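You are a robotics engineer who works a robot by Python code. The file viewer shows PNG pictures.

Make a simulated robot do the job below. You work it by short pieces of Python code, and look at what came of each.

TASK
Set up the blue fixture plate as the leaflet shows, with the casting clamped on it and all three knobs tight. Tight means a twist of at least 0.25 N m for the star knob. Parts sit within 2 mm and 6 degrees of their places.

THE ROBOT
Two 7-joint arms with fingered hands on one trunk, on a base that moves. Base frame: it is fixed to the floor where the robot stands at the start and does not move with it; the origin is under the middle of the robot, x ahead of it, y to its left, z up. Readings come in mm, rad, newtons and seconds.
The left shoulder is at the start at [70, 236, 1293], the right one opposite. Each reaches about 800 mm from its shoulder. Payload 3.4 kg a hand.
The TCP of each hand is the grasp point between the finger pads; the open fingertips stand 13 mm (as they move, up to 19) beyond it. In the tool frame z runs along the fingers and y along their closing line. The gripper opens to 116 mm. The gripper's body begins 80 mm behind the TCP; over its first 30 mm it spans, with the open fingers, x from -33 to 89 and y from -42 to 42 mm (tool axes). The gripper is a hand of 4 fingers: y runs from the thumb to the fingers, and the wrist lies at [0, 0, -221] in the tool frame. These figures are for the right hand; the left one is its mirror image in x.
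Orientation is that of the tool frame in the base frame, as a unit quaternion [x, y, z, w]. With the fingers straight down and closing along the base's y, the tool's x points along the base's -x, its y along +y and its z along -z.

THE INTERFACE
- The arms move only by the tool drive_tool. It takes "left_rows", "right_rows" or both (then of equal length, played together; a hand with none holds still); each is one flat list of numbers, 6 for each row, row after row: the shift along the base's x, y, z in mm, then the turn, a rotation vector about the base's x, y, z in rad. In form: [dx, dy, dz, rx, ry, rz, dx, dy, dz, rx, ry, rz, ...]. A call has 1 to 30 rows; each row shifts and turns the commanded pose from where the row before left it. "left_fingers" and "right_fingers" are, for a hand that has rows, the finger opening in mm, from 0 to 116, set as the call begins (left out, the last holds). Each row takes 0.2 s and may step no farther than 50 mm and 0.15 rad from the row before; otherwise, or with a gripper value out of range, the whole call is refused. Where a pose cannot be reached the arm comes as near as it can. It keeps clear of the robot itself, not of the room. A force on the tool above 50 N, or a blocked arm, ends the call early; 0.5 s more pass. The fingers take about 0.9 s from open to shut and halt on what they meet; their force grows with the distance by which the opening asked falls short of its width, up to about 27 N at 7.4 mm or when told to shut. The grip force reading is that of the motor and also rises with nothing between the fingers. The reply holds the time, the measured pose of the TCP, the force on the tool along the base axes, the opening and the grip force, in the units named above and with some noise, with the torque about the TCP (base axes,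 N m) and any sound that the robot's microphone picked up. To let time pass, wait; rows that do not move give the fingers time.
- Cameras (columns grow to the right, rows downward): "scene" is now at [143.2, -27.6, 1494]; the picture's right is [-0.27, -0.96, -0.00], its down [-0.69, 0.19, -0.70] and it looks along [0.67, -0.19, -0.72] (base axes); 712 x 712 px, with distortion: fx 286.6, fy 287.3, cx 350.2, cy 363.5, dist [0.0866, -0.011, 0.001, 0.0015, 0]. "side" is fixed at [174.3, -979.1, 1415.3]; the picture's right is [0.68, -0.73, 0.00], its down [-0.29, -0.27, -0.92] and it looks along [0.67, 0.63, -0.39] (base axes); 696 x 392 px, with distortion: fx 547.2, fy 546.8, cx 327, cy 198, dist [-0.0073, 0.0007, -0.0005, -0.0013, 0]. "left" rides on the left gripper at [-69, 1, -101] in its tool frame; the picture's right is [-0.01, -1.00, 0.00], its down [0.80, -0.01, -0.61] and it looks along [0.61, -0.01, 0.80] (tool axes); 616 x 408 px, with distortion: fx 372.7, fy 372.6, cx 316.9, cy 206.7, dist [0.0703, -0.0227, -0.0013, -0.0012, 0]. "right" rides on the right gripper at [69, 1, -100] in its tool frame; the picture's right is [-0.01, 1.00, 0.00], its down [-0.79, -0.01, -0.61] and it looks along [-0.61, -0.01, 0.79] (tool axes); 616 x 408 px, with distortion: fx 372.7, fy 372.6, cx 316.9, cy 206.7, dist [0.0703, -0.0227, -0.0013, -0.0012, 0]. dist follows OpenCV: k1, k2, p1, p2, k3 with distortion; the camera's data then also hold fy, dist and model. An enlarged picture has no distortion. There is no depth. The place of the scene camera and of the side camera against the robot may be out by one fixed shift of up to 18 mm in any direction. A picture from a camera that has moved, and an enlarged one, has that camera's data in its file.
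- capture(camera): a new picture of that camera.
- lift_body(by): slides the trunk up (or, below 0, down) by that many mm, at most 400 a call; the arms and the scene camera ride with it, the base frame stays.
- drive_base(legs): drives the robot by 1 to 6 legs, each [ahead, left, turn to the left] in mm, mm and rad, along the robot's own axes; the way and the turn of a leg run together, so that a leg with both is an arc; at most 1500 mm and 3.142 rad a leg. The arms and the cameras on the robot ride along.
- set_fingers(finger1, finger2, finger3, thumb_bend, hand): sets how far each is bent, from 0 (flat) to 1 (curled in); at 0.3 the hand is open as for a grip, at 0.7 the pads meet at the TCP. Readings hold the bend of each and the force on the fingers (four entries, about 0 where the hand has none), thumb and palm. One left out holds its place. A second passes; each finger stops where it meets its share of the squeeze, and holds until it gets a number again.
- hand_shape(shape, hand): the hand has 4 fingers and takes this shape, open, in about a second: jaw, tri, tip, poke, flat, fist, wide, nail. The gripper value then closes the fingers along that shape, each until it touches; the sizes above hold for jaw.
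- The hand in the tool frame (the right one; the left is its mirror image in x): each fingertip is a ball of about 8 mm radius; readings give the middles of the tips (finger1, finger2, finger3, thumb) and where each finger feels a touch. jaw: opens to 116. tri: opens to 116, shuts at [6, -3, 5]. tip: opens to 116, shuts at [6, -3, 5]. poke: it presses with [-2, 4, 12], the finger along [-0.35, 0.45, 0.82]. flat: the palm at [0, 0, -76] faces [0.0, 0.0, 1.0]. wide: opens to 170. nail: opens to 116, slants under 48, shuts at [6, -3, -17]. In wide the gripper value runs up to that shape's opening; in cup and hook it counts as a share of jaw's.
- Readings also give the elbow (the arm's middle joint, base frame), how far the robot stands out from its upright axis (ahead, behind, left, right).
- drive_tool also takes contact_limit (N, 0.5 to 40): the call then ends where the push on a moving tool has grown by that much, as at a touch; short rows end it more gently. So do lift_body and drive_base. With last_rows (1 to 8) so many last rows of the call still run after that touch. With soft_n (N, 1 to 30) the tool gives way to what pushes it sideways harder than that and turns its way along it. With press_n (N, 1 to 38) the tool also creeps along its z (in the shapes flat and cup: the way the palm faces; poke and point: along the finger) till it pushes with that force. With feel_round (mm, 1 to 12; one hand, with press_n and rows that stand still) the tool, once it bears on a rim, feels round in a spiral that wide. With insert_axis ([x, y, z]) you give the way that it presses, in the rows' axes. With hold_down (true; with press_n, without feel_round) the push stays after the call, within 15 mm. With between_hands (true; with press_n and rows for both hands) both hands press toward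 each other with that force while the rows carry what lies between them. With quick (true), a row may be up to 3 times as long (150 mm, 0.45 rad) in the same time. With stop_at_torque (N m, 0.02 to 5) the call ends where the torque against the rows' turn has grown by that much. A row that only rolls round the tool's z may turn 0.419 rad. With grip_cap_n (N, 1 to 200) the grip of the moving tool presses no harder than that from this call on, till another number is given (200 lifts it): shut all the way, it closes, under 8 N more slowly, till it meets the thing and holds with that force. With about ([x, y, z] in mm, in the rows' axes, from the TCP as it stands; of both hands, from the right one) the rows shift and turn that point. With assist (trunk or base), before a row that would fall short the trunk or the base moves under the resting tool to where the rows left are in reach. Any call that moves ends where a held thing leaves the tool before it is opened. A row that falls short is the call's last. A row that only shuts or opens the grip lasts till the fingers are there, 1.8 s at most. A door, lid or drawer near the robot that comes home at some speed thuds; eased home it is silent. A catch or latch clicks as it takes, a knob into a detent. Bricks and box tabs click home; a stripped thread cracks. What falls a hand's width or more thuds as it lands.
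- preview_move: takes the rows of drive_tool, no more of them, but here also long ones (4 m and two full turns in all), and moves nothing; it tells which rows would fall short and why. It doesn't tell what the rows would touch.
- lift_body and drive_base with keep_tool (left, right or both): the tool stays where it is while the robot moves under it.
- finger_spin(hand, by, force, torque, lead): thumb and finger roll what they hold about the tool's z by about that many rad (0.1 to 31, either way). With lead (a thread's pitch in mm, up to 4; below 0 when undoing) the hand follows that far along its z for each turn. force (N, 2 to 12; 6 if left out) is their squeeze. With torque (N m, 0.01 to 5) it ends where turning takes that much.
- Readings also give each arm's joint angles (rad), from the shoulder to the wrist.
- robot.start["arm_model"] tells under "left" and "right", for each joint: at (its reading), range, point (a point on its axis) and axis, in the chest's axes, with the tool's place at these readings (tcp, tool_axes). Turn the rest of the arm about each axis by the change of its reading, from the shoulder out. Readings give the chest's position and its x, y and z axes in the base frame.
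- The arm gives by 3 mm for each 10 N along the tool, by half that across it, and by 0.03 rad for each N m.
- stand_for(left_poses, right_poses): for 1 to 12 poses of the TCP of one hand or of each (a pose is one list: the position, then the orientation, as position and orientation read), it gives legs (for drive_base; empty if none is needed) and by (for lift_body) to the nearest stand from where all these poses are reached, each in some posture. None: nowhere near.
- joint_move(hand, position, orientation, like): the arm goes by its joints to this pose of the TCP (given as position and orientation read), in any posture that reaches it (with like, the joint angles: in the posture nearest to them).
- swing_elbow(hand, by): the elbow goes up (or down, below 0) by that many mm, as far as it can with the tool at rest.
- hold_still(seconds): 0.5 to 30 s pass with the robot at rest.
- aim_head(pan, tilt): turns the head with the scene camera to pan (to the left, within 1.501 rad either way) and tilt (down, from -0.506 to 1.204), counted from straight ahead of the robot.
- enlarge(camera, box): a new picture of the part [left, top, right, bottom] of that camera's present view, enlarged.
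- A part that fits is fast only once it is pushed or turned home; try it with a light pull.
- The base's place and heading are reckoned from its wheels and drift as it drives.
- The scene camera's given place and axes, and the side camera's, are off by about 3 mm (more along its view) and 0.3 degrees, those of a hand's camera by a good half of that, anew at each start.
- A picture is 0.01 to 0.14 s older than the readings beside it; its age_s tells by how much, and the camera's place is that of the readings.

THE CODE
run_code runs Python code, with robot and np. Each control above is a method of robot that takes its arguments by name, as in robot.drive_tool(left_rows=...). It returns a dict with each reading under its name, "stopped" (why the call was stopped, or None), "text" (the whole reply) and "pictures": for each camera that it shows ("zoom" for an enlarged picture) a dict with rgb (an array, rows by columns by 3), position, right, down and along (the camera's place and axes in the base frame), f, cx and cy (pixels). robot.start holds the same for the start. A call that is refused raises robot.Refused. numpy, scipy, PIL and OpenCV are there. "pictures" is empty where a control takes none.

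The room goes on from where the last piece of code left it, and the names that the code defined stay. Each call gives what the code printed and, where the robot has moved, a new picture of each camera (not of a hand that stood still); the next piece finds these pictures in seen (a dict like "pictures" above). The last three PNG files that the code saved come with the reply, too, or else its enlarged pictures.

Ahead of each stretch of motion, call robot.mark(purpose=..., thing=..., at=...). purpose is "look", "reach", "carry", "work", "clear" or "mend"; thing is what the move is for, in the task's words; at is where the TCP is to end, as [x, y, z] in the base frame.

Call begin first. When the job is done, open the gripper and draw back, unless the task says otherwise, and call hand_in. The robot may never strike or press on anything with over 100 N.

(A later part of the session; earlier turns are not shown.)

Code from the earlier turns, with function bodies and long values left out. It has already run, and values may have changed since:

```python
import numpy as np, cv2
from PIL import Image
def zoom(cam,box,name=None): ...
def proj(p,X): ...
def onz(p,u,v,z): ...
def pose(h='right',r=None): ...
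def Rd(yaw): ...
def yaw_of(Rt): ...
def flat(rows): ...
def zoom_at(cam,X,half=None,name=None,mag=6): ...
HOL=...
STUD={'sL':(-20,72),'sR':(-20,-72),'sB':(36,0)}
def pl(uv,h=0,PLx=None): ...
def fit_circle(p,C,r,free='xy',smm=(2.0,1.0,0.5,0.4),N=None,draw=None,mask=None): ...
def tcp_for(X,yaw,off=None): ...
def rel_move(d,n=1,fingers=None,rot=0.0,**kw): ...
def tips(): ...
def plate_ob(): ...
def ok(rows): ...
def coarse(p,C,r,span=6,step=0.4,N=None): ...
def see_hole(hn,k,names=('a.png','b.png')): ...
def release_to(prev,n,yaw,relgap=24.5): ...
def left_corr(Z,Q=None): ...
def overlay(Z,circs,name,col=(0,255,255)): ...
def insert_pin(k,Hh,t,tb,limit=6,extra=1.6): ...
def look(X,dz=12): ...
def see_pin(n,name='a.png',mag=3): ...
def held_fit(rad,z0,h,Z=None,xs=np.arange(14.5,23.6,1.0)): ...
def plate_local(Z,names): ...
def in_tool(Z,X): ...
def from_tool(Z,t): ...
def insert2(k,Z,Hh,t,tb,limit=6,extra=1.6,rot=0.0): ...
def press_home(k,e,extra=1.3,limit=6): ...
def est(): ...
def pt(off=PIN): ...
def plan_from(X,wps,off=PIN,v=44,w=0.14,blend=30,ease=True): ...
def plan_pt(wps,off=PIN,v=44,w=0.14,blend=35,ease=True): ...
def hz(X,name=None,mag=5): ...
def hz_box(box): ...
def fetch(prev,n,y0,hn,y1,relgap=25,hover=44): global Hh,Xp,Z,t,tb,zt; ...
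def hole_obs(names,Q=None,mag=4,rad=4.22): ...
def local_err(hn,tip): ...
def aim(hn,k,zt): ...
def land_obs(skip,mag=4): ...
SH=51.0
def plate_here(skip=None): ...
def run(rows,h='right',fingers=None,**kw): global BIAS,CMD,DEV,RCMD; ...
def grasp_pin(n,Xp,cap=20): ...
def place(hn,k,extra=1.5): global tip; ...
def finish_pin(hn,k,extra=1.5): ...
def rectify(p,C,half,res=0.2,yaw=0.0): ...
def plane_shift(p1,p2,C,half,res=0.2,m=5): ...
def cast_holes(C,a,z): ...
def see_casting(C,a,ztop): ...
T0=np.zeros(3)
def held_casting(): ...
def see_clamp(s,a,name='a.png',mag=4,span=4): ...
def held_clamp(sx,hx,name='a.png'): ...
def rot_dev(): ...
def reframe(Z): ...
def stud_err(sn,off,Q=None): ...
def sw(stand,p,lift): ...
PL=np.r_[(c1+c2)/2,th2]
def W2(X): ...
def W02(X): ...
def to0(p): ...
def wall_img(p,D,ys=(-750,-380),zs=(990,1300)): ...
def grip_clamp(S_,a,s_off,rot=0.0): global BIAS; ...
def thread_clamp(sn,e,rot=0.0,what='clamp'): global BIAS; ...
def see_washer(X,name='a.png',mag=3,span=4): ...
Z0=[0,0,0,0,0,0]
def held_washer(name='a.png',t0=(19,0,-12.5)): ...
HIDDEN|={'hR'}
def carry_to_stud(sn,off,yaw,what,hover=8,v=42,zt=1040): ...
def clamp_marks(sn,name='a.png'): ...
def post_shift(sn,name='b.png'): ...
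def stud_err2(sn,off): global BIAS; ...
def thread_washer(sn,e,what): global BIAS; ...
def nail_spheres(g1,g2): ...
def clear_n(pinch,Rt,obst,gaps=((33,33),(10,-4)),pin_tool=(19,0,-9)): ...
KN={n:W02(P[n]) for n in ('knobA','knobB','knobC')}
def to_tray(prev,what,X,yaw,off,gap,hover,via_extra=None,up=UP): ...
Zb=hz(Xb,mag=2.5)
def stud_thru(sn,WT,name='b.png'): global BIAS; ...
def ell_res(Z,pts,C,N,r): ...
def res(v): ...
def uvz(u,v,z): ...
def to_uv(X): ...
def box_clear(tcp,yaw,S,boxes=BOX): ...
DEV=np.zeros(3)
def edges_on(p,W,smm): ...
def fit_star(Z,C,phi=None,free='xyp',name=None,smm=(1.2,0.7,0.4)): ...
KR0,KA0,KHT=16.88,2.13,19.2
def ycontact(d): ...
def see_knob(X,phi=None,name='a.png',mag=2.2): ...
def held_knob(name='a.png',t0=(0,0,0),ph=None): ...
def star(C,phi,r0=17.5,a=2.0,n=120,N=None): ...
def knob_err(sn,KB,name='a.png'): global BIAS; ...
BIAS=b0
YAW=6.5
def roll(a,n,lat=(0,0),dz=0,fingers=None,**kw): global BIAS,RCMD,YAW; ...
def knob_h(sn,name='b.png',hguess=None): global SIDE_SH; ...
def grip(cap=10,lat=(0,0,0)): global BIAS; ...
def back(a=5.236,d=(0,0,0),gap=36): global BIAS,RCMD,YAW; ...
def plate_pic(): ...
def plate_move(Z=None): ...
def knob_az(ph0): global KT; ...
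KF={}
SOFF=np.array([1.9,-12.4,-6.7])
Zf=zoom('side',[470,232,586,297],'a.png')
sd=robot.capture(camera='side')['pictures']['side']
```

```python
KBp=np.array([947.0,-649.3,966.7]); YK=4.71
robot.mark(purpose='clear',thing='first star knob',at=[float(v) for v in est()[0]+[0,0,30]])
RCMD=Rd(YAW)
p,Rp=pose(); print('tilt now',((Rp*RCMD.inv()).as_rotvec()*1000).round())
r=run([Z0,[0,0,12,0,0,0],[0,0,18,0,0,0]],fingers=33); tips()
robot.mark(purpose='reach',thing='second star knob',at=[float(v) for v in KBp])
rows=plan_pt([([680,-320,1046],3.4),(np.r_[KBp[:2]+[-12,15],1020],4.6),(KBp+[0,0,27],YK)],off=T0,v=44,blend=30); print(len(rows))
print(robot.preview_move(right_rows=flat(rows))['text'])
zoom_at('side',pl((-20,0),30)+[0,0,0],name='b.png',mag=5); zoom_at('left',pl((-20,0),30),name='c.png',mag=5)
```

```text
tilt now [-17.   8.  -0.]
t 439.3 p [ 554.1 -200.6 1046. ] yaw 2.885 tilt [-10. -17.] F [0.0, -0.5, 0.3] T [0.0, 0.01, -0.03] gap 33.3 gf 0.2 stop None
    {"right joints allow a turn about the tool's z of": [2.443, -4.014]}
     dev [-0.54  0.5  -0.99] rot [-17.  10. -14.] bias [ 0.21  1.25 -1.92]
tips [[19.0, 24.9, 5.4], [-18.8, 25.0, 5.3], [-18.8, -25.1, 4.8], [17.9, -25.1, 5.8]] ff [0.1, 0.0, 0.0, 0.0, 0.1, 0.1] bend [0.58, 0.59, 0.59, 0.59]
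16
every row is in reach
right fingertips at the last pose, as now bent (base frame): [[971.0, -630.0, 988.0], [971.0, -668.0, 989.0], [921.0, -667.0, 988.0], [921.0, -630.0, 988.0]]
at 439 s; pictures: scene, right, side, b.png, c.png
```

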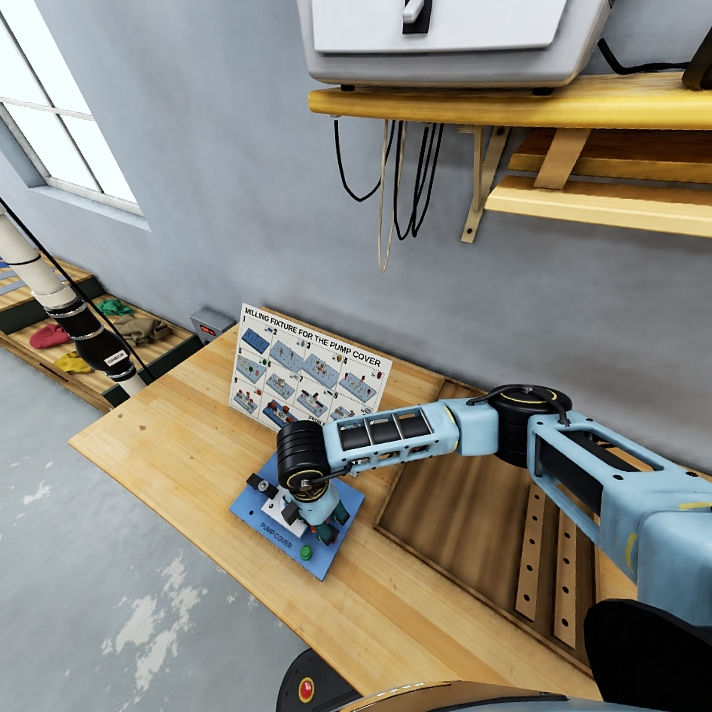

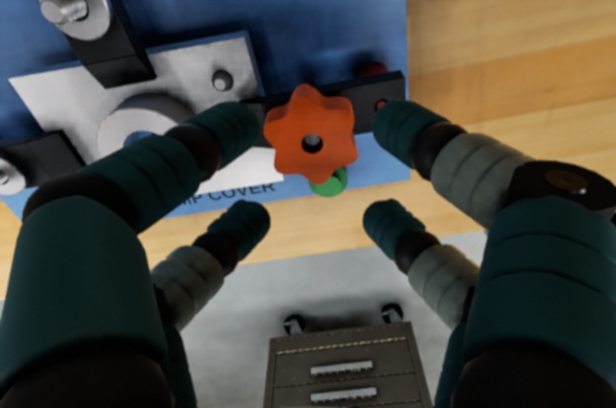

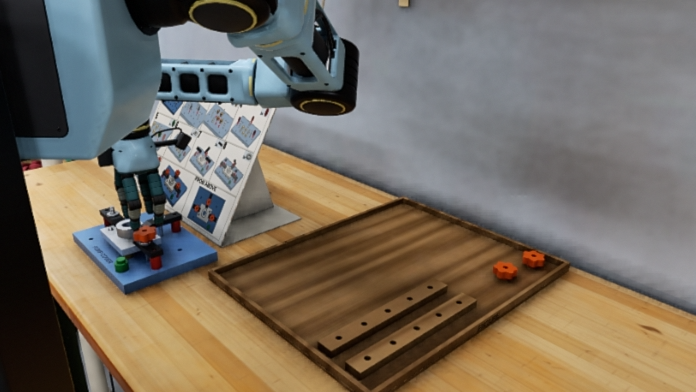

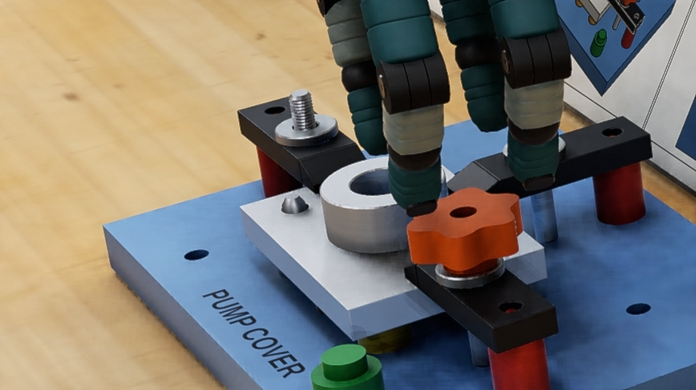

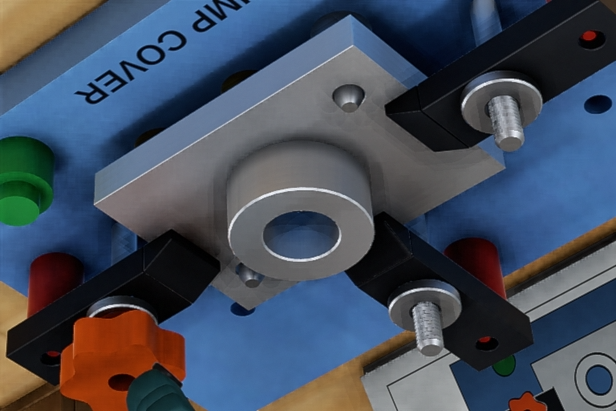

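```python
def lev(rows,n=3):
    rows=np.array(rows,float).reshape(-1,6); p,Rp=pose(); y=yaw_of(RCMD)
    d=(Rp*RCMD.inv()).as_rotvec()-np.array([0.010*np.cos(y),0.010*np.sin(y)+0.002,-0.002]); print('levelling by',(-d*1000).round())
    rows[:n,3:]-=d/n; return rows
rows=lev(rows); print(np.linalg.norm(rows[:,3:],axis=1).max())
r=run(rows,fingers=31); RCMD=Rd(YK); tips(); print(r['right_joint angles'])
Kp,phi,q=see_knob(KBp,-0.01); print(DEV)
```

```text
levelling by [ 7. -6. 12.]
0.12660234516677768
t 443.9 p [ 945.6 -647.1  992.8] yaw -1.574 tilt [11.  3.] F [-0.2, -1.2, 0.0] T [0.01, 0.0, -0.02] gap 30.2 gf 0.1 stop None
    {"right joints allow a turn about the tool's z of": [5.585, -0.175]}
     dev [-0.89  2.16 -0.82] rot [ -2. -19. -13.] bias [ 0.05  1.64 -2.06]
tips [[19.0, 24.3, 3.7], [-19.3, 24.4, 5.4], [-19.2, -23.0, 4.7], [18.2, -23.6, 5.7]] ff [0.1, 0.1, 0.1, 0.1, 0.0, 0.0] bend [0.59, 0.59, 0.6, 0.6]
[0.901, 1.525, -1.573, 1.3, -1.398, 0.904, -2.704]
knob [ 948.58 -648.43  966.7     0.02] 0.72 free z [ 948.48 -647.68  968.32    0.02] 0.96 hole (array([ 948.53, -648.52,  966.7 ,    4.3 ]), 1.0) in tool [ 0.49  1.74 26.85] phase 31.1
[-0.89  2.16 -0.82]
at 444 s; pictures: scene, right, side, a.png
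```

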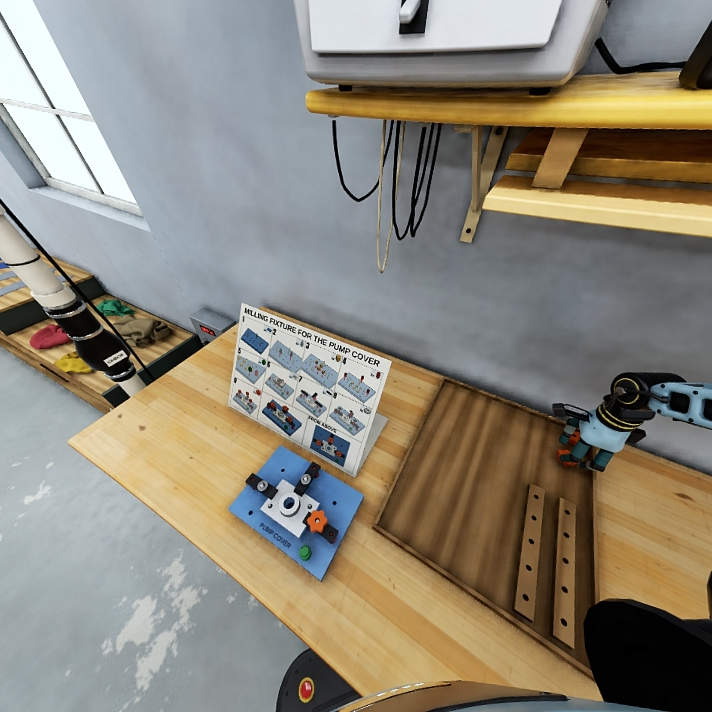

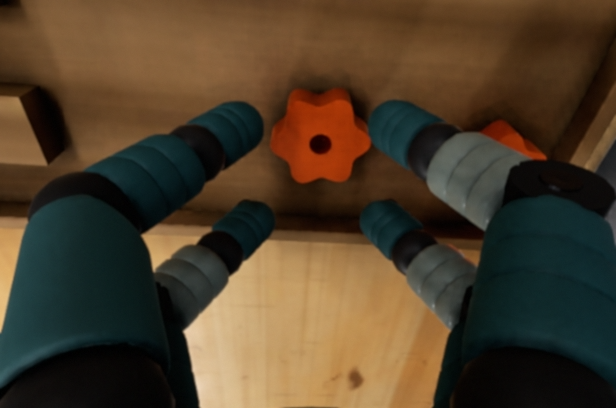

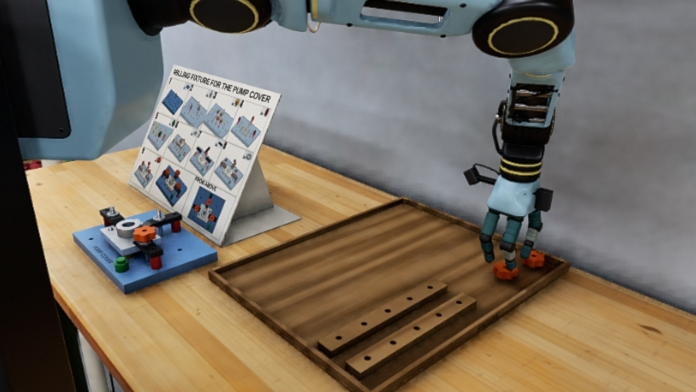

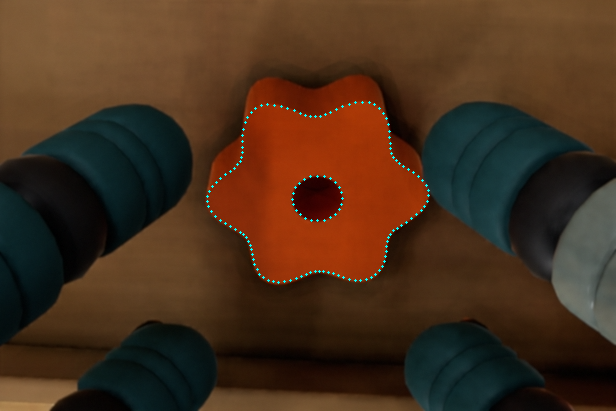

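```python
G=np.array([948.5,-647.7,968.2])+0.5*DEV
d=G-est()[0]
rows=[[d[0]*0.7,d[1]*0.7,-4,0,0,0.01],[d[0]*0.3,d[1]*0.3,-8,0,0,0.01],[0,0,-8,0,0,0],[0,0,d[2]+20+2,0,0,0],[0,0,-2,0,0,0]]
r=run(rows); tips()
def knob_free(X,phi,name='a.png'):
    Z=hz(X,mag=2.2); C=coarse(Z,X,4.3,6); x,q=fit_star(Z,C,phi,free='xyp'); x,q=fit_star(Z,x[:3],x[3],free='xyzp',smm=(0.7,0.5,0.4),name=name)
    print('knob',x[:4],q,'in tool',in_tool(Z,x[:3]),'phase',round(np.degrees(x[3]-yaw_of(RCMD))%60,1),'offset',x[:3]-est()[0],'DEV',DEV); return x[:3],x[3],q
Kp,phi,q=knob_free(G,phi)
```

```text
t 445.3 p [ 947.7 -645.3  966.5] yaw -1.554 tilt [11.  3.] F [0.7, -0.2, 0.5] T [-0.01, -0.02, -0.05] gap 30.2 gf 0.1 stop None
    {"right joints allow a turn about the tool's z of": [5.76, -0.175]}
     dev [-0.06  1.06 -0.84] rot [  3. -11.  -1.] bias [ 0.04  1.82 -2.21]
tips [[19.0, 24.3, 3.7], [-19.3, 24.4, 5.4], [-19.2, -23.0, 4.7], [18.2, -23.6, 5.7]] ff [0.1, 0.0, 0.1, 0.0, 0.0, 0.1] bend [0.59, 0.59, 0.6, 0.6]
knob [ 948.95 -647.46  968.11    0.02] 0.97 in tool [-1.04  0.89 -0.47] phase 30.1 offset [ 0.91 -1.03  0.47] DEV [-0.06  1.06 -0.84]
at 445 s; pictures: scene, right, side, a.png
```

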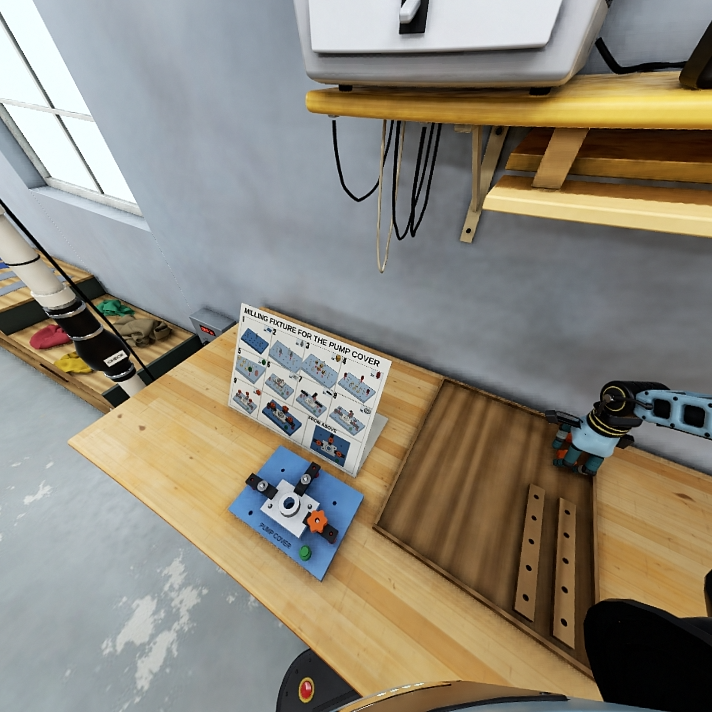

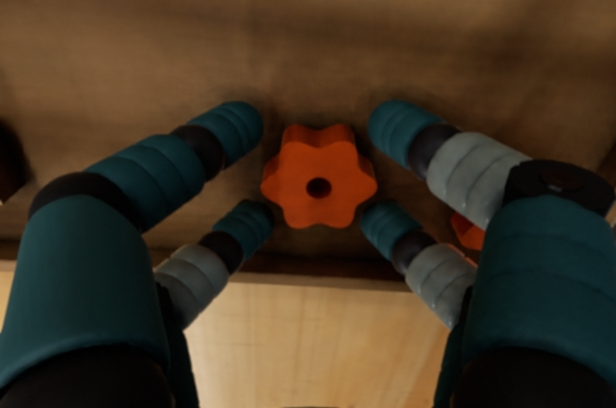

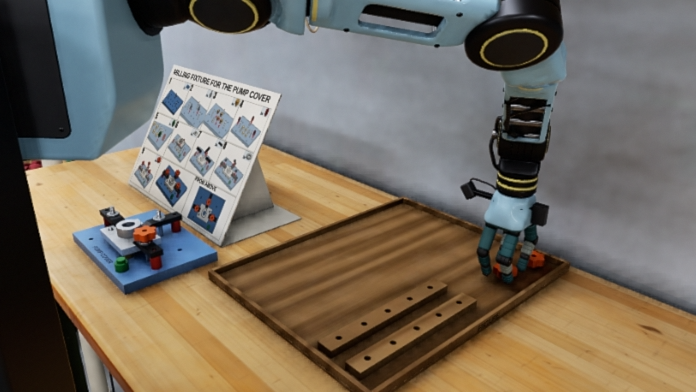

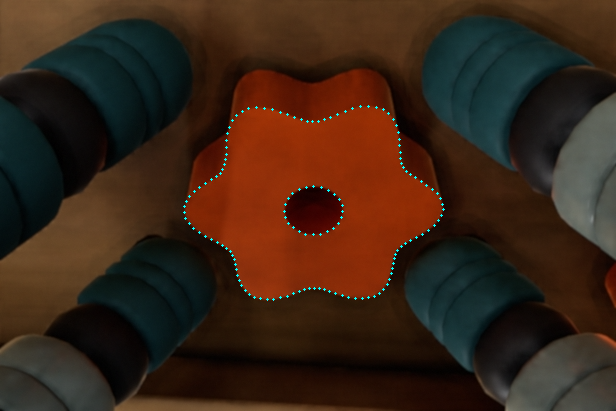

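```python
r=run([[0.8,-0.9,0,0,0,0],Z0],fingers=0,grip_cap_n=12); tips()
KT,KNn,ph=held_knob(t0=(0,0,-0.4),ph=30); KB=KT+[0,0,KHT]
SN1='sL'; Y1=6.36; St=pl(STUD[SN1],SH)
ff=r['right_finger forces']
if min(ff[0],ff[1],ff[2],ff[4])>4:
    robot.mark(purpose='carry',thing='second star knob',at=[float(a) for a in tcp_for(St,Y1,KB)])
    X0=pt(KB)
    rows=plan_pt([(X0+[-3,3,42],4.71),([675,-315,1030],5.55),([595,-175,1040],6.1),(np.r_[St[:2],1040],Y1),(St+[0,0,12],Y1)],off=KB,v=44,blend=28); print(len(rows))
    if ok(rows):
        r=run(rows); tips(); print(r['right_joint angles'],r['right_elbow'])
        KT,KNn,ph=held_knob(t0=KT,ph=ph); KB=KT-KNn*KHT
        EXTRA=[('bore',(-20,0),42,11.35)]; HIDDEN|={'sR'}
        e=stud_err2(SN1,KB); Zk=knob_err(SN1,KB)
        zoom_at('side',St+[0,15,10],name='b.png'); zoom_at('left',St+[0,0,10],name='c.png')
```

```text
t 446.2 p [ 948.6 -646.2  966.8] yaw -1.554 tilt [13.  4.] F [-0.6, -0.2, -0.2] T [0.03, -0.02, -0.01] gap 13.4 gf 12.0 stop None
    {'right_touch': [[14.0, 11.8, 5.9], [-14.0, 13.0, 4.6], [-14.2, -11.6, 5.6], [13.5, -8.9, 4.8]], "right joints allow a turn about the tool's z of": [5.76, -0.175]}
     dev [-0.54  1.2  -0.49] rot [  4. -13.  -1.] bias [-0.05  2.03 -2.3 ]
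tips [[18.8, 17.0, 5.4], [-19.3, 18.3, 4.9], [-18.7, -14.2, 4.0], [18.0, -13.5, 4.2]] ff [2.0, 3.0, 2.1, 0.0, 2.9, 0.0] bend [0.64, 0.63, 0.65, 0.66]
knob top in tool [-0.22  1.56  0.07] (flat fit [ 0.08  1.46 -0.4 ] 0.87 ) q 0.85 normal [ 0.01  0.03 -1.  ] phase 27.5
at 446 s; pictures: scene, right, side, a.png
```

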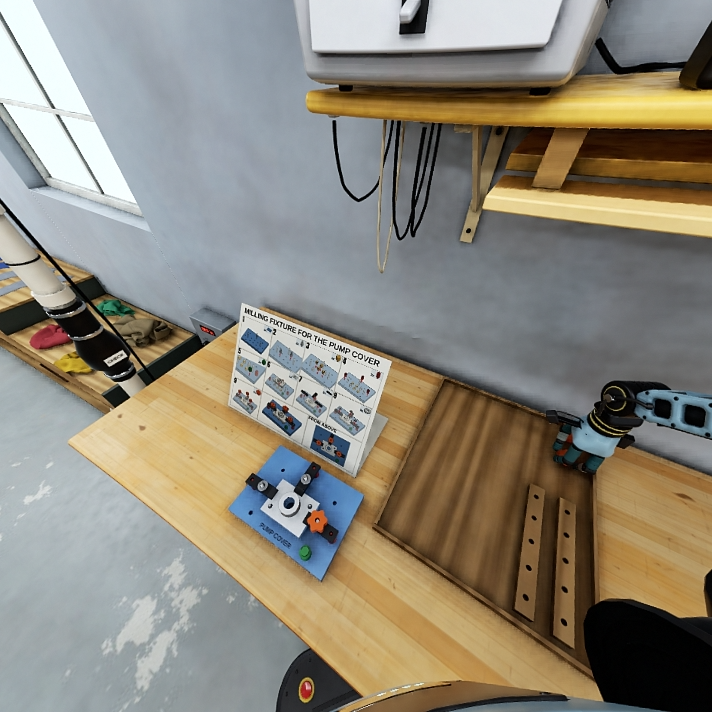

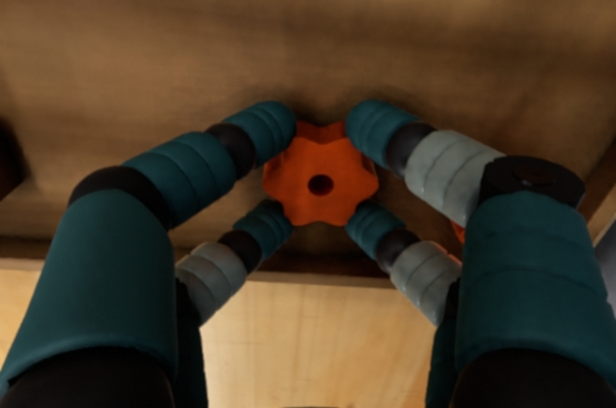

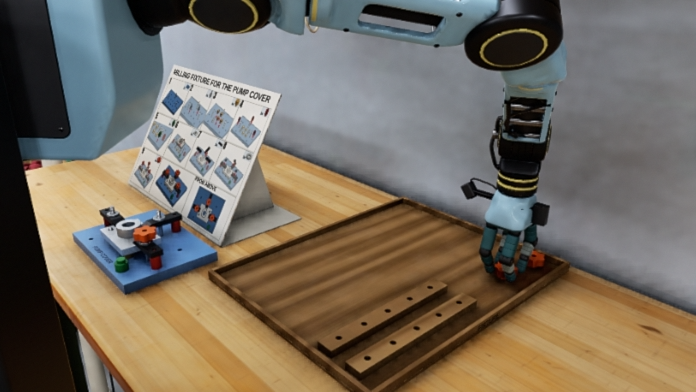

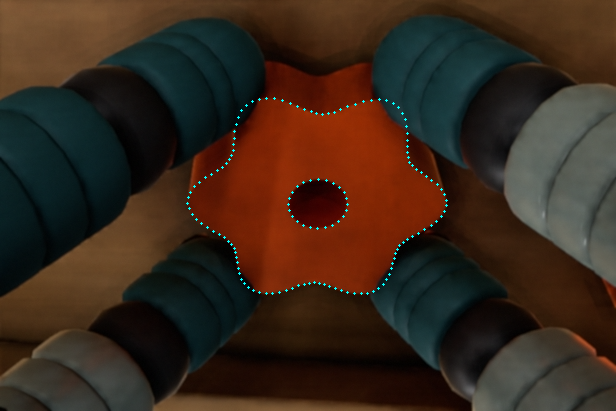

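```python
r=run([Z0]*2,fingers=0,grip_cap_n=12); tips()
KT,KNn,ph=held_knob(t0=KT,ph=30); KB=KT-KNn*KHT
ff=r['right_finger forces']
if min(ff[0],ff[1],ff[2],ff[4])>4:
    robot.mark(purpose='carry',thing='second star knob',at=[float(a) for a in tcp_for(St,Y1,KB)])
    X0=pt(KB)
    rows=plan_pt([(X0+[-3,3,42],4.71),([675,-315,1030],5.55),([595,-175,1040],6.1),(np.r_[St[:2],1040],Y1),(St+[0,0,12],Y1)],off=KB,v=44,blend=28); print(len(rows))
    if ok(rows):
        r=run(rows); tips(); print(r['right_joint angles'],r['right_elbow'])
        KT,KNn,ph=held_knob(t0=KT,ph=ph); KB=KT-KNn*KHT
        EXTRA=[('bore',(-20,0),42,11.35)]; HIDDEN|={'sR'}
        e=stud_err2(SN1,KB); Zk=knob_err(SN1,KB)
        zoom_at('side',St+[0,15,10],name='b.png'); zoom_at('left',St+[0,0,10],name='c.png')
```

```text
t 446.8 p [ 948.6 -646.2  966.6] yaw -1.554 tilt [11.  3.] F [0.1, -0.3, -0.2] T [-0.01, -0.02, -0.01] gap 14.4 gf 12.4 stop None
    {'left_mean force': [0.11, 0.03, -0.17], 'right_mean force': [0.04, 0.06, 0.02], 'right_touch': [[15.0, 11.1, 4.7], [-15.0, 11.7, 4.7], [-14.8, -10.4, 3.4], [15.1, -7.8, 4.0]], "right joints allow a turn about the tool's z of": [5.76, -0.175]}
tips [[18.9, 15.6, 4.1], [-18.8, 14.8, 3.4], [-18.8, -14.4, 4.1], [18.3, -12.8, 3.7]] ff [10.6, 11.3, 9.8, 0.0, 10.2, 0.1] bend [0.66, 0.65, 0.66, 0.66]
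knob top in tool [-0.27  1.11 -0.86] (flat fit [-0.89  1.09  0.07] 0.79 ) q 0.84 normal [ 0.    0.02 -1.  ] phase 27.0
19
t 452.1 p [ 565.1  -58.4 1042.6] yaw 0.076 tilt [-6. 10.] F [0.3, 1.1, 0.4] T [0.02, 0.0, 0.04] gap 12.7 gf 12.5 stop None
    {'right_touch': [[15.2, 9.7, 4.5], [-14.9, 10.9, 3.7], [-15.3, -10.7, 4.0], [15.1, -9.0, 4.2]], "right joints allow a turn about the tool's z of": [5.236, -0.175]}
     dev [-1.32 -0.83  0.03] rot [10.  6. -1.] bias [-0.28  1.89 -2.29]
tips [[19.2, 13.5, 4.8], [-18.8, 14.8, 3.4], [-18.8, -14.4, 4.1], [18.3, -12.8, 3.7]] ff [14.0, 15.4, 14.1, 0.0, 14.8, 0.0] bend [0.66, 0.66, 0.66, 0.67]
[1.178, -0.047, -1.588, 1.211, -1.941, 1.424, -2.782] [665.7, -348.2, 1313.3]
knob top in tool [-0.69  0.59  0.28] (flat fit [-0.03  0.57 -0.86] 0.76 ) q 0.84 normal [ 0. -0. -1.] phase 27.3
[('hBR', [3.1, 0.1], np.float64(0.06))]
stud err [  2.89   0.27 -10.88] DEV [-1.32 -0.83  0.03]
washer shift {10.5: (array([0.25, 1.02]), 0.29), 11: (array([0.81, 1.07]), 0.28)} nominal e [ -0.18   0.15 -10.88]
at 452 s; pictures: scene, right, side, a.png, b.png, c.png
```

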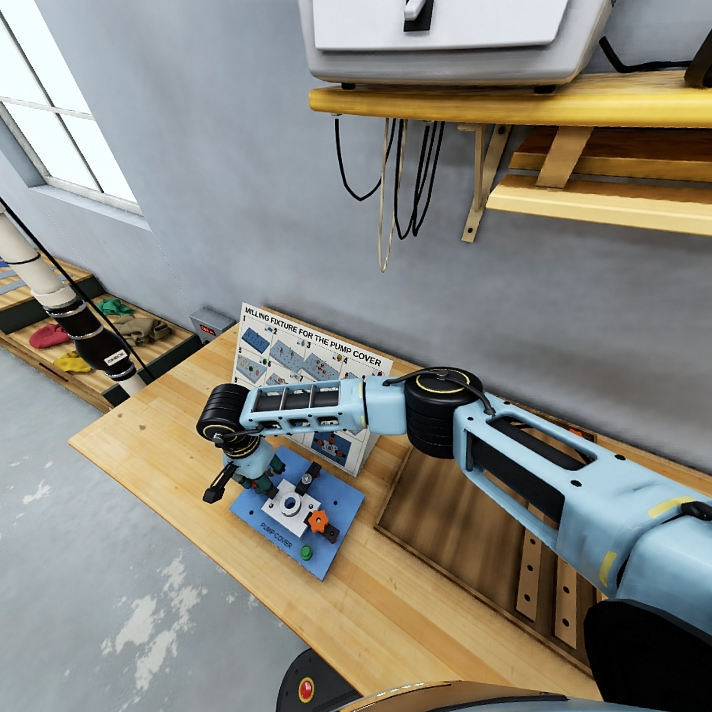

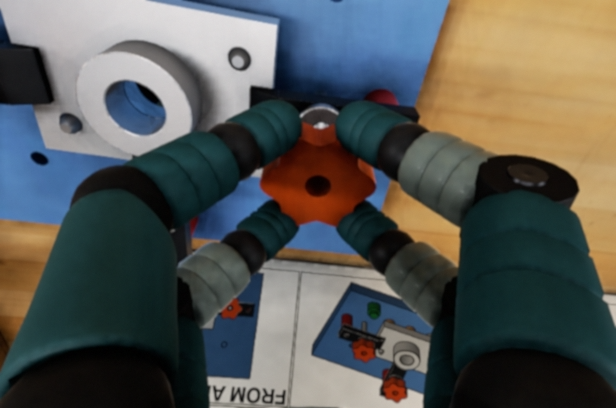

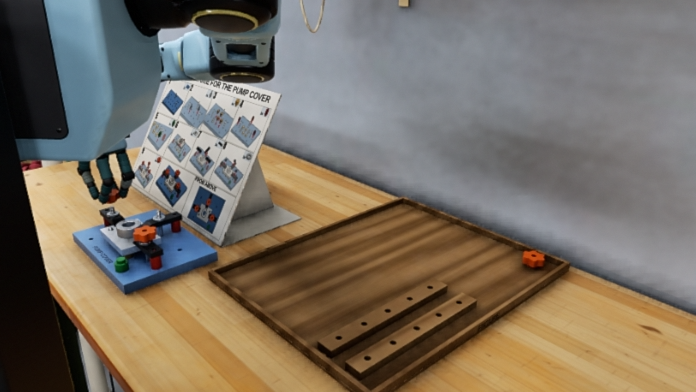

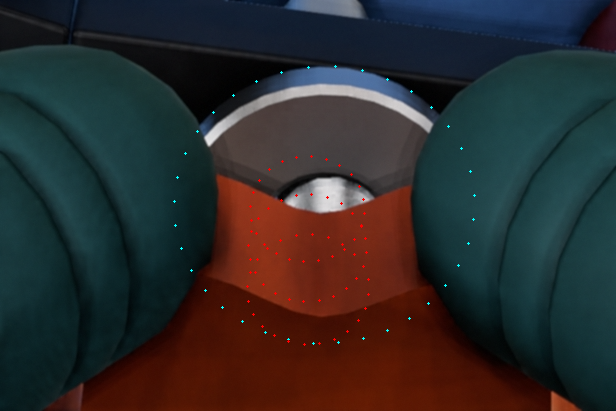

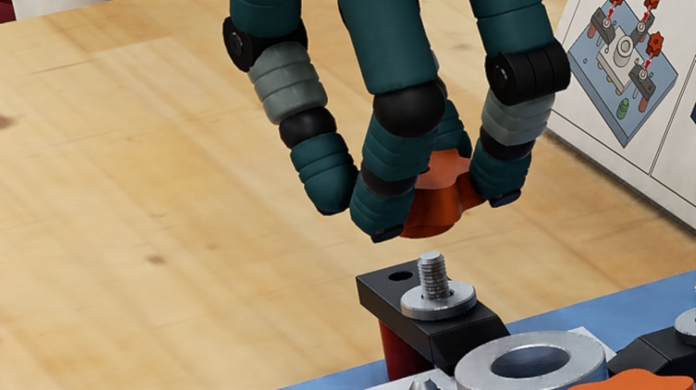

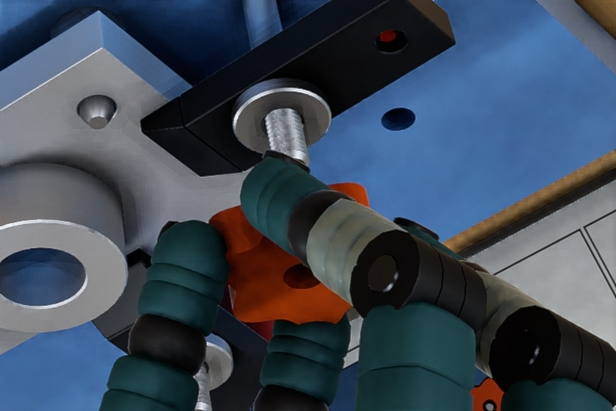

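```python
hs=np.arange(20,36,0.1); er=[np.linalg.norm((onz(Zb,518.5,232.5,PL[2]+h)-pl(HOL['f1'],h))[:2]-[0.3,1.8]) for h in hs]; PH=hs[int(np.argmin(er))]; print('pin tip height',PH,min(er))
def marks(items):
    global BIAS
    b0=BIAS.copy(); BIAS=BIAS+[0,0,0.7*DEV[2]]; ims=[]
    for n,uv,h,rad,sp in items:
        X=pl(uv,h); Z=hz(X,mag=6 if rad<6 else 3); im=Z['rgb'].copy(); f=fit_circle(Z,coarse(Z,X,rad,sp,0.25),rad,'xy',smm=(0.4,0.3),draw=im)
        print(n,None if f is None else ((f[0][:3]-X)[:2].round(2),f[1])); ims.append(cv2.resize(im,(462,306)))
    BIAS=b0; Image.fromarray(np.hstack(ims)).save('b.png')
marks([('f1',HOL['f1'],PH,2.0,3),('b3',HOL['b3'],PH,2.0,4),('bore',(-20,0),42.3,11.35,3)])
X0=pl(STUD['sL'],38.4); im=Zk['rgb'].copy(); uc=proj(Zk,X0)[0]
f=fit_circle(Zk,X0+[2.0,1.1,0],10.5,'xy',smm=(0.35,0.3),mask=lambda e:e[:,1]<150,draw=im); print('washer',f[0][:3]-X0,f[1])
g=fit_circle(Zk,X0+[1.5,1.1,0],4.0,'xy',smm=(0.35,0.3),mask=lambda e:e[:,1]<200,draw=im); print('stud foot',g[0][:3]-X0,g[1])
Image.fromarray(im).save('a.png')
```

```text
pin tip height 28.700000000000124 0.15323295336502507
f1 (array([1.89, 1.33]), 0.53)
b3 (array([2.13, 0.51]), 0.61)
bore (array([1.44, 0.62]), 0.67)
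washer [2.02 1.19 0.  ] 0.26
stud foot [1.48 1.5  0.  ] 0.31
at 452 s; pictures: b.png, a.png
```

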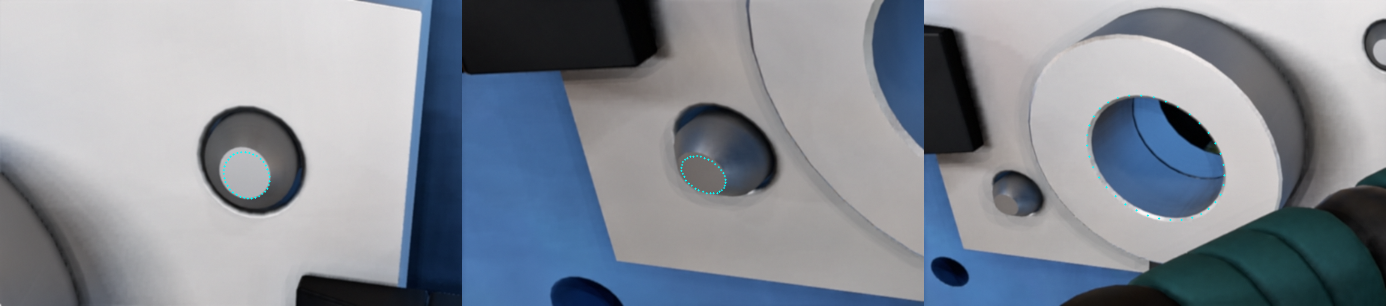

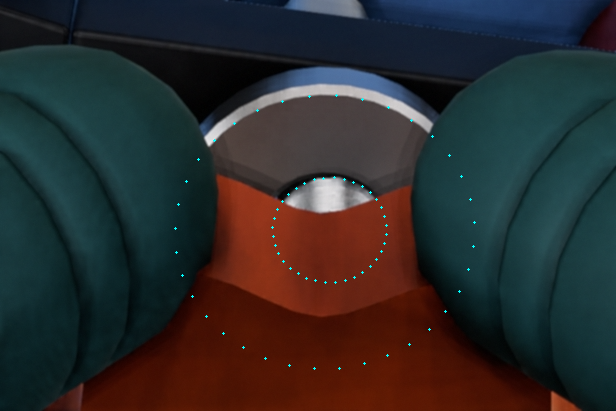

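```python
r=rel_move([1.4,1.05,-8.0],2); tips()
KT,KNn,ph=held_knob(t0=KT,ph=ph); KB=KT-KNn*KHT
marks([('f1',HOL['f1'],PH,2.2,3),('b3',HOL['b3'],PH,2.2,4),('bore',(-20,0),42.3,11.35,3)])
print('nominal e',St-pt(KB),DEV)
Zk=knob_err(SN1,KB); zoom_at('side',St+[0,15,10],name='c.png')
```

```text
t 453.2 p [ 566.2  -56.1 1033.9] yaw 0.074 tilt [-6. 10.] F [-1.0, 0.7, -0.1] T [-0.04, 0.02, -0.03] gap 12.8 gf 11.9 stop None
    {'right_touch': [[15.2, 9.7, 3.6], [-14.5, 10.5, 3.5], [-15.5, -9.8, 4.4], [15.3, -7.9, 3.6]], "right joints allow a turn about the tool's z of": [5.236, -0.175]}
     dev [-1.75 -0.4  -0.03] rot [10.  6. -3.] bias [-0.59  1.82 -2.3 ]
tips [[19.2, 13.5, 4.8], [-18.8, 14.8, 3.4], [-18.8, -14.4, 4.1], [18.3, -12.8, 3.7]] ff [14.1, 15.4, 14.3, 0.0, 14.8, 0.0] bend [0.67, 0.66, 0.66, 0.67]
knob top in tool [-0.72  0.54  0.35] (flat fit [-0.69  0.55  0.28] 0.85 ) q 0.85 normal [-0. -0. -1.] phase 27.0
f1 (array([0.96, 0.58]), 1.0)
b3 (array([ 1.3 , -0.36]), 0.97)
bore (array([ 0.73, -0.01]), 0.68)
nominal e [-1.25 -0.76 -2.78] [-1.75 -0.4  -0.03]
washer shift {10.5: (array([-0.5 ,  0.53]), 0.26), 11: (array([0.05, 0.53]), 0.28)} nominal e [-1.25 -0.76 -2.76]
at 453 s; pictures: scene, right, side, b.png, a.png, c.png
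```

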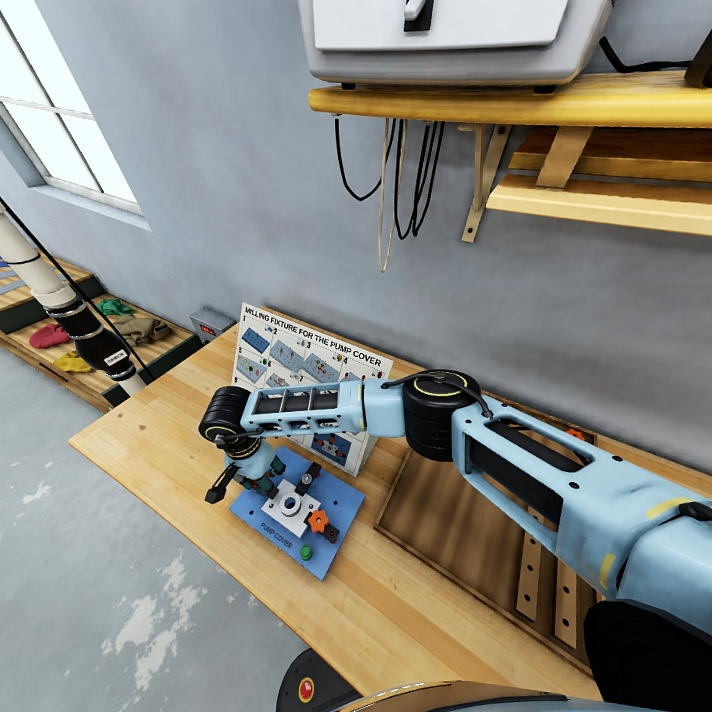

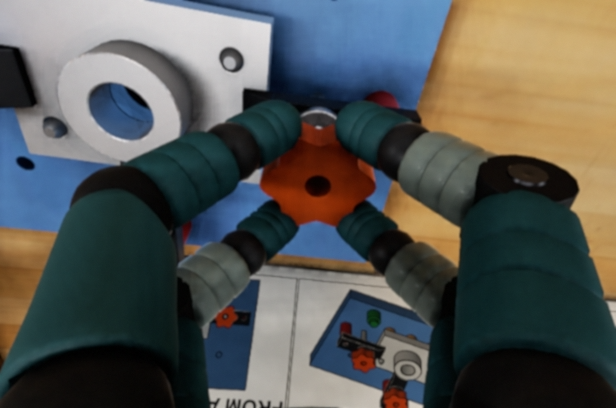

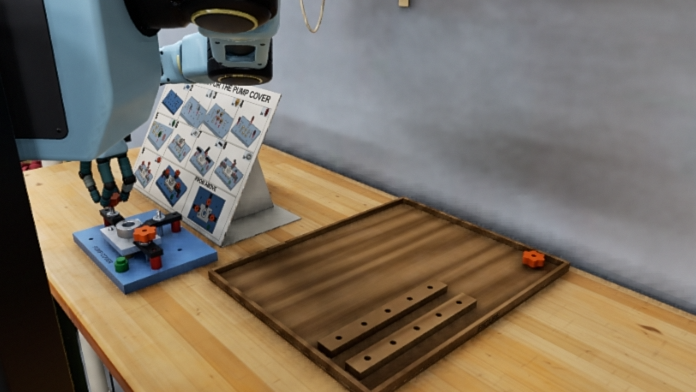

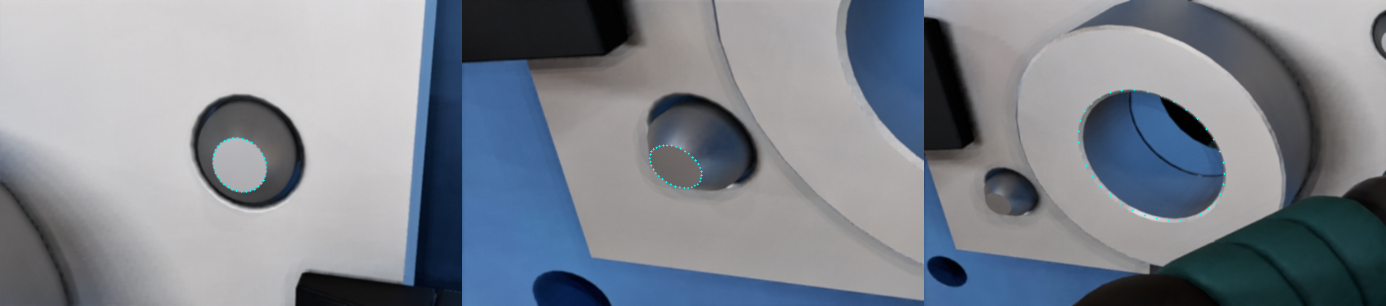

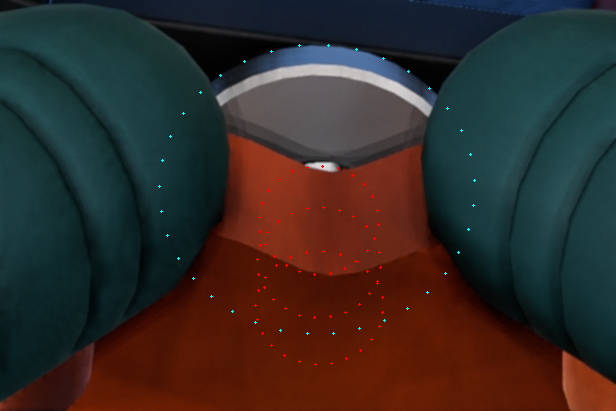

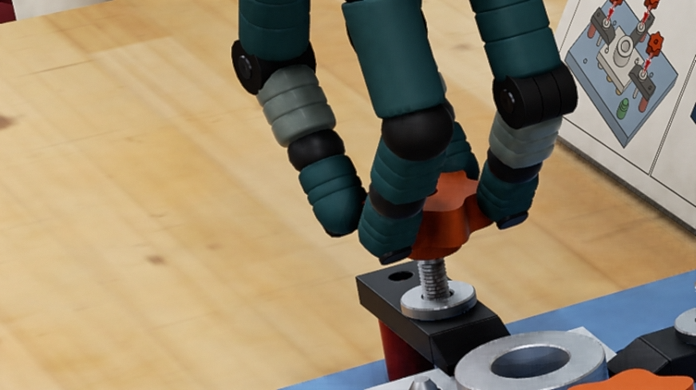

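```python
robot.mark(purpose='work',thing='set the second star knob on its stud and screw it on',at=[float(v) for v in est()[0]+[0,0,-15]])
b0=BIAS.copy(); z0=pt(KB)[2]
r=run([[0.15,0,-1.2,0,0,0]]+[[0,0,-1.6,0,0,0]]*5+[[0,0,-1.0,0,0,0]]*5,contact_limit=4.5); tips(); BIAS=b0
KT,KNn,ph=held_knob(t0=KT,ph=ph); KB=KT-KNn*KHT
print('knob bottom above plate',pt(KB)[2]-PL[2],'went',z0-pt(KB)[2])
print(robot.preview_move(right_rows=flat([[0,0,0,0,0,-5.76/15]]*15))['text'])
zoom_at('side',St+[0,15,10],name='b.png'); zoom_at('left',St+[0,0,10],name='c.png')
```

```text
t 455.6 p [ 566.5  -55.7 1022.2] yaw 0.074 tilt [-6.  8.] F [-2.5, -0.1, 0.0] T [-0.01, -0.03, 0.02] gap 12.9 gf 11.7 stop stopped in row 10 (right hand): the force on the tool changed by as much as was asked; the commanded pose now lies on the row's line, as far along as the tool got
    {'right_touch': [[14.7, 10.1, 4.4], [-15.4, 10.2, 3.6], [-14.7, -9.9, 3.7], [14.7, -8.3, 4.5]], "right joints allow a turn about the tool's z of": [5.411, -0.175], 'stopped in row 10 (right hand)': "the force on the tool changed by as much as was asked; the commanded pose now lies on the row's line, as far along as the tool got"}
tips [[19.2, 13.5, 4.8], [-18.8, 14.8, 3.4], [-18.8, -14.4, 4.1], [18.3, -12.8, 3.7]] ff [15.2, 15.4, 14.0, 0.1, 15.1, 0.0] bend [0.66, 0.66, 0.66, 0.67]
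knob top in tool [-0.65  0.69  0.39] (flat fit [-0.61  0.69  0.35] 0.8 ) q 0.82 normal [ 0.    0.01 -1.  ] phase 27.5
knob bottom above plate 42.13708995681668 went 11.644771236672568
every row is in reach
right fingertips at the last pose, as now bent (base frame): [[544.0, -55.0, 1019.0], [575.0, -33.0, 1019.0], [591.0, -57.0, 1019.0], [559.0, -77.0, 1019.0]]
at 456 s; pictures: scene, right, side, a.png, b.png, c.png
```

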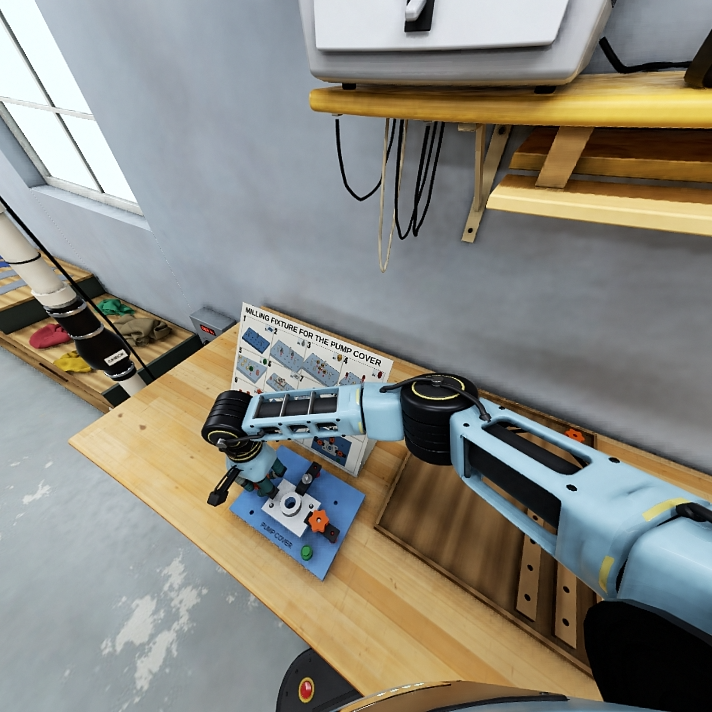

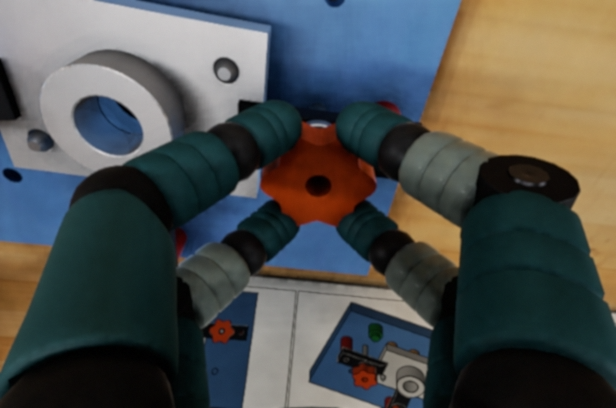

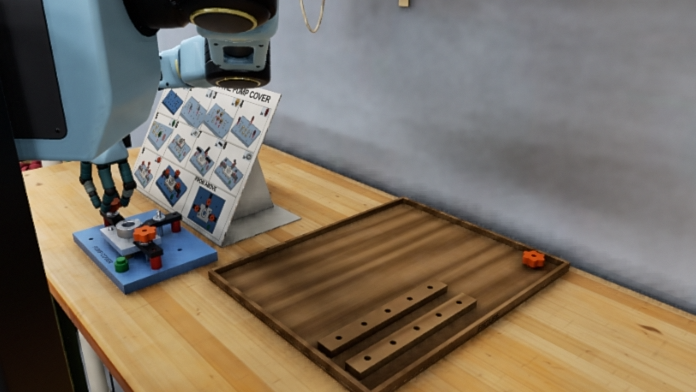

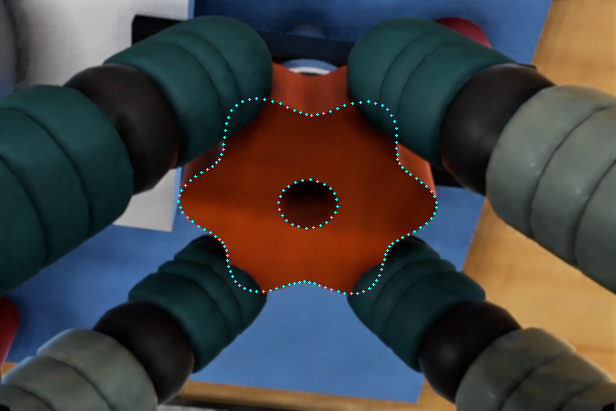

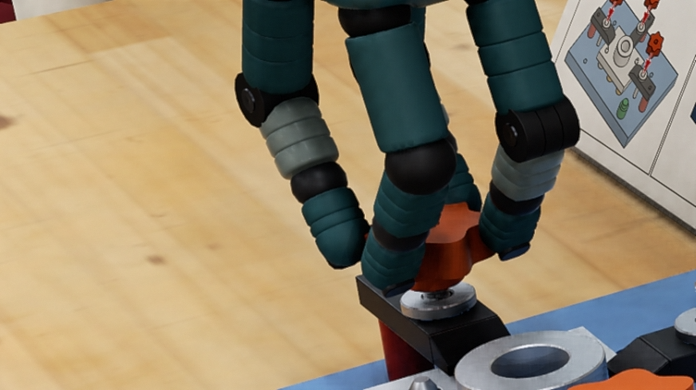

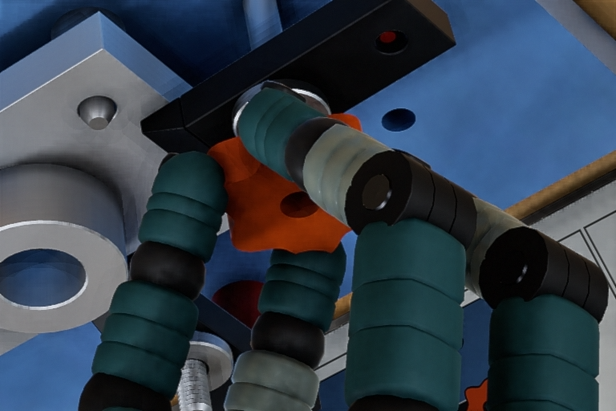

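```python
YAW=Y1
def roll(a,n,pre=None,fingers=None,**kw):
    global YAW,RCMD,BIAS
    rows=np.zeros((n,6)); rows[:,5]=a/n
    if pre is not None: rows=np.r_[[np.r_[pre,0,0,0]],rows]
    b0=BIAS.copy(); r=run(rows,fingers=fingers,**kw); BIAS=b0
    y=yaw_of(pose()[1]); y+=2*np.pi*np.round((YAW+(a if not r['stopped'] else a/2)-y)/(2*np.pi))
    YAW=y if r['stopped'] else YAW+a
    RCMD=Rd(YAW); print('   YAW',round(YAW,3),'j',r['right_joint angles'],'elbow',r['right_elbow']); return r
r=roll(-5.76,15,pre=[-0.5,0,0],press_n=3,stop_at_torque=0.15); tips()
KT,KNn,ph=held_knob(t0=KT,ph=ph); h=knob_h(SN1); zoom_at('left',St,name='c.png')
```

```text
t 459.4 p [ 566.9  -55.9 1021.5] yaw 0.601 tilt [-8.  4.] F [-3.8, 0.9, 1.8] T [0.01, 0.01, 0.02] gap 13.3 gf 11.3 stop None
    {'right_touch': [[15.0, 10.1, 4.6], [-15.4, 10.4, 4.2], [-14.7, -10.1, 3.5], [15.0, -8.8, 4.2]], "right joints allow a turn about the tool's z of": [0.349, -5.934]}
   YAW 0.6 j [0.737, -0.18, -1.023, 1.138, -2.602, 1.679, 2.691] elbow [601.3, -360.8, 1233.5]
tips [[19.2, 13.5, 4.8], [-18.8, 14.8, 3.4], [-18.8, -14.4, 4.1], [18.3, -12.8, 3.7]] ff [15.7, 14.9, 14.3, 0.1, 14.4, 0.1] bend [0.66, 0.66, 0.66, 0.66]
knob top in tool [-0.26  0.86 -0.43] (flat fit [-0.81  0.87  0.39] 0.79 ) q 0.82 normal [-0.   -0.01 -1.  ] phase 29.2
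washer q 0.21 shift [2.15 0.96 0.  ] knob top over washer 23.57 0.46 | xz [-0.59  0.   23.67] 0.62
at 459 s; pictures: scene, right, side, a.png, b.png, c.png
```

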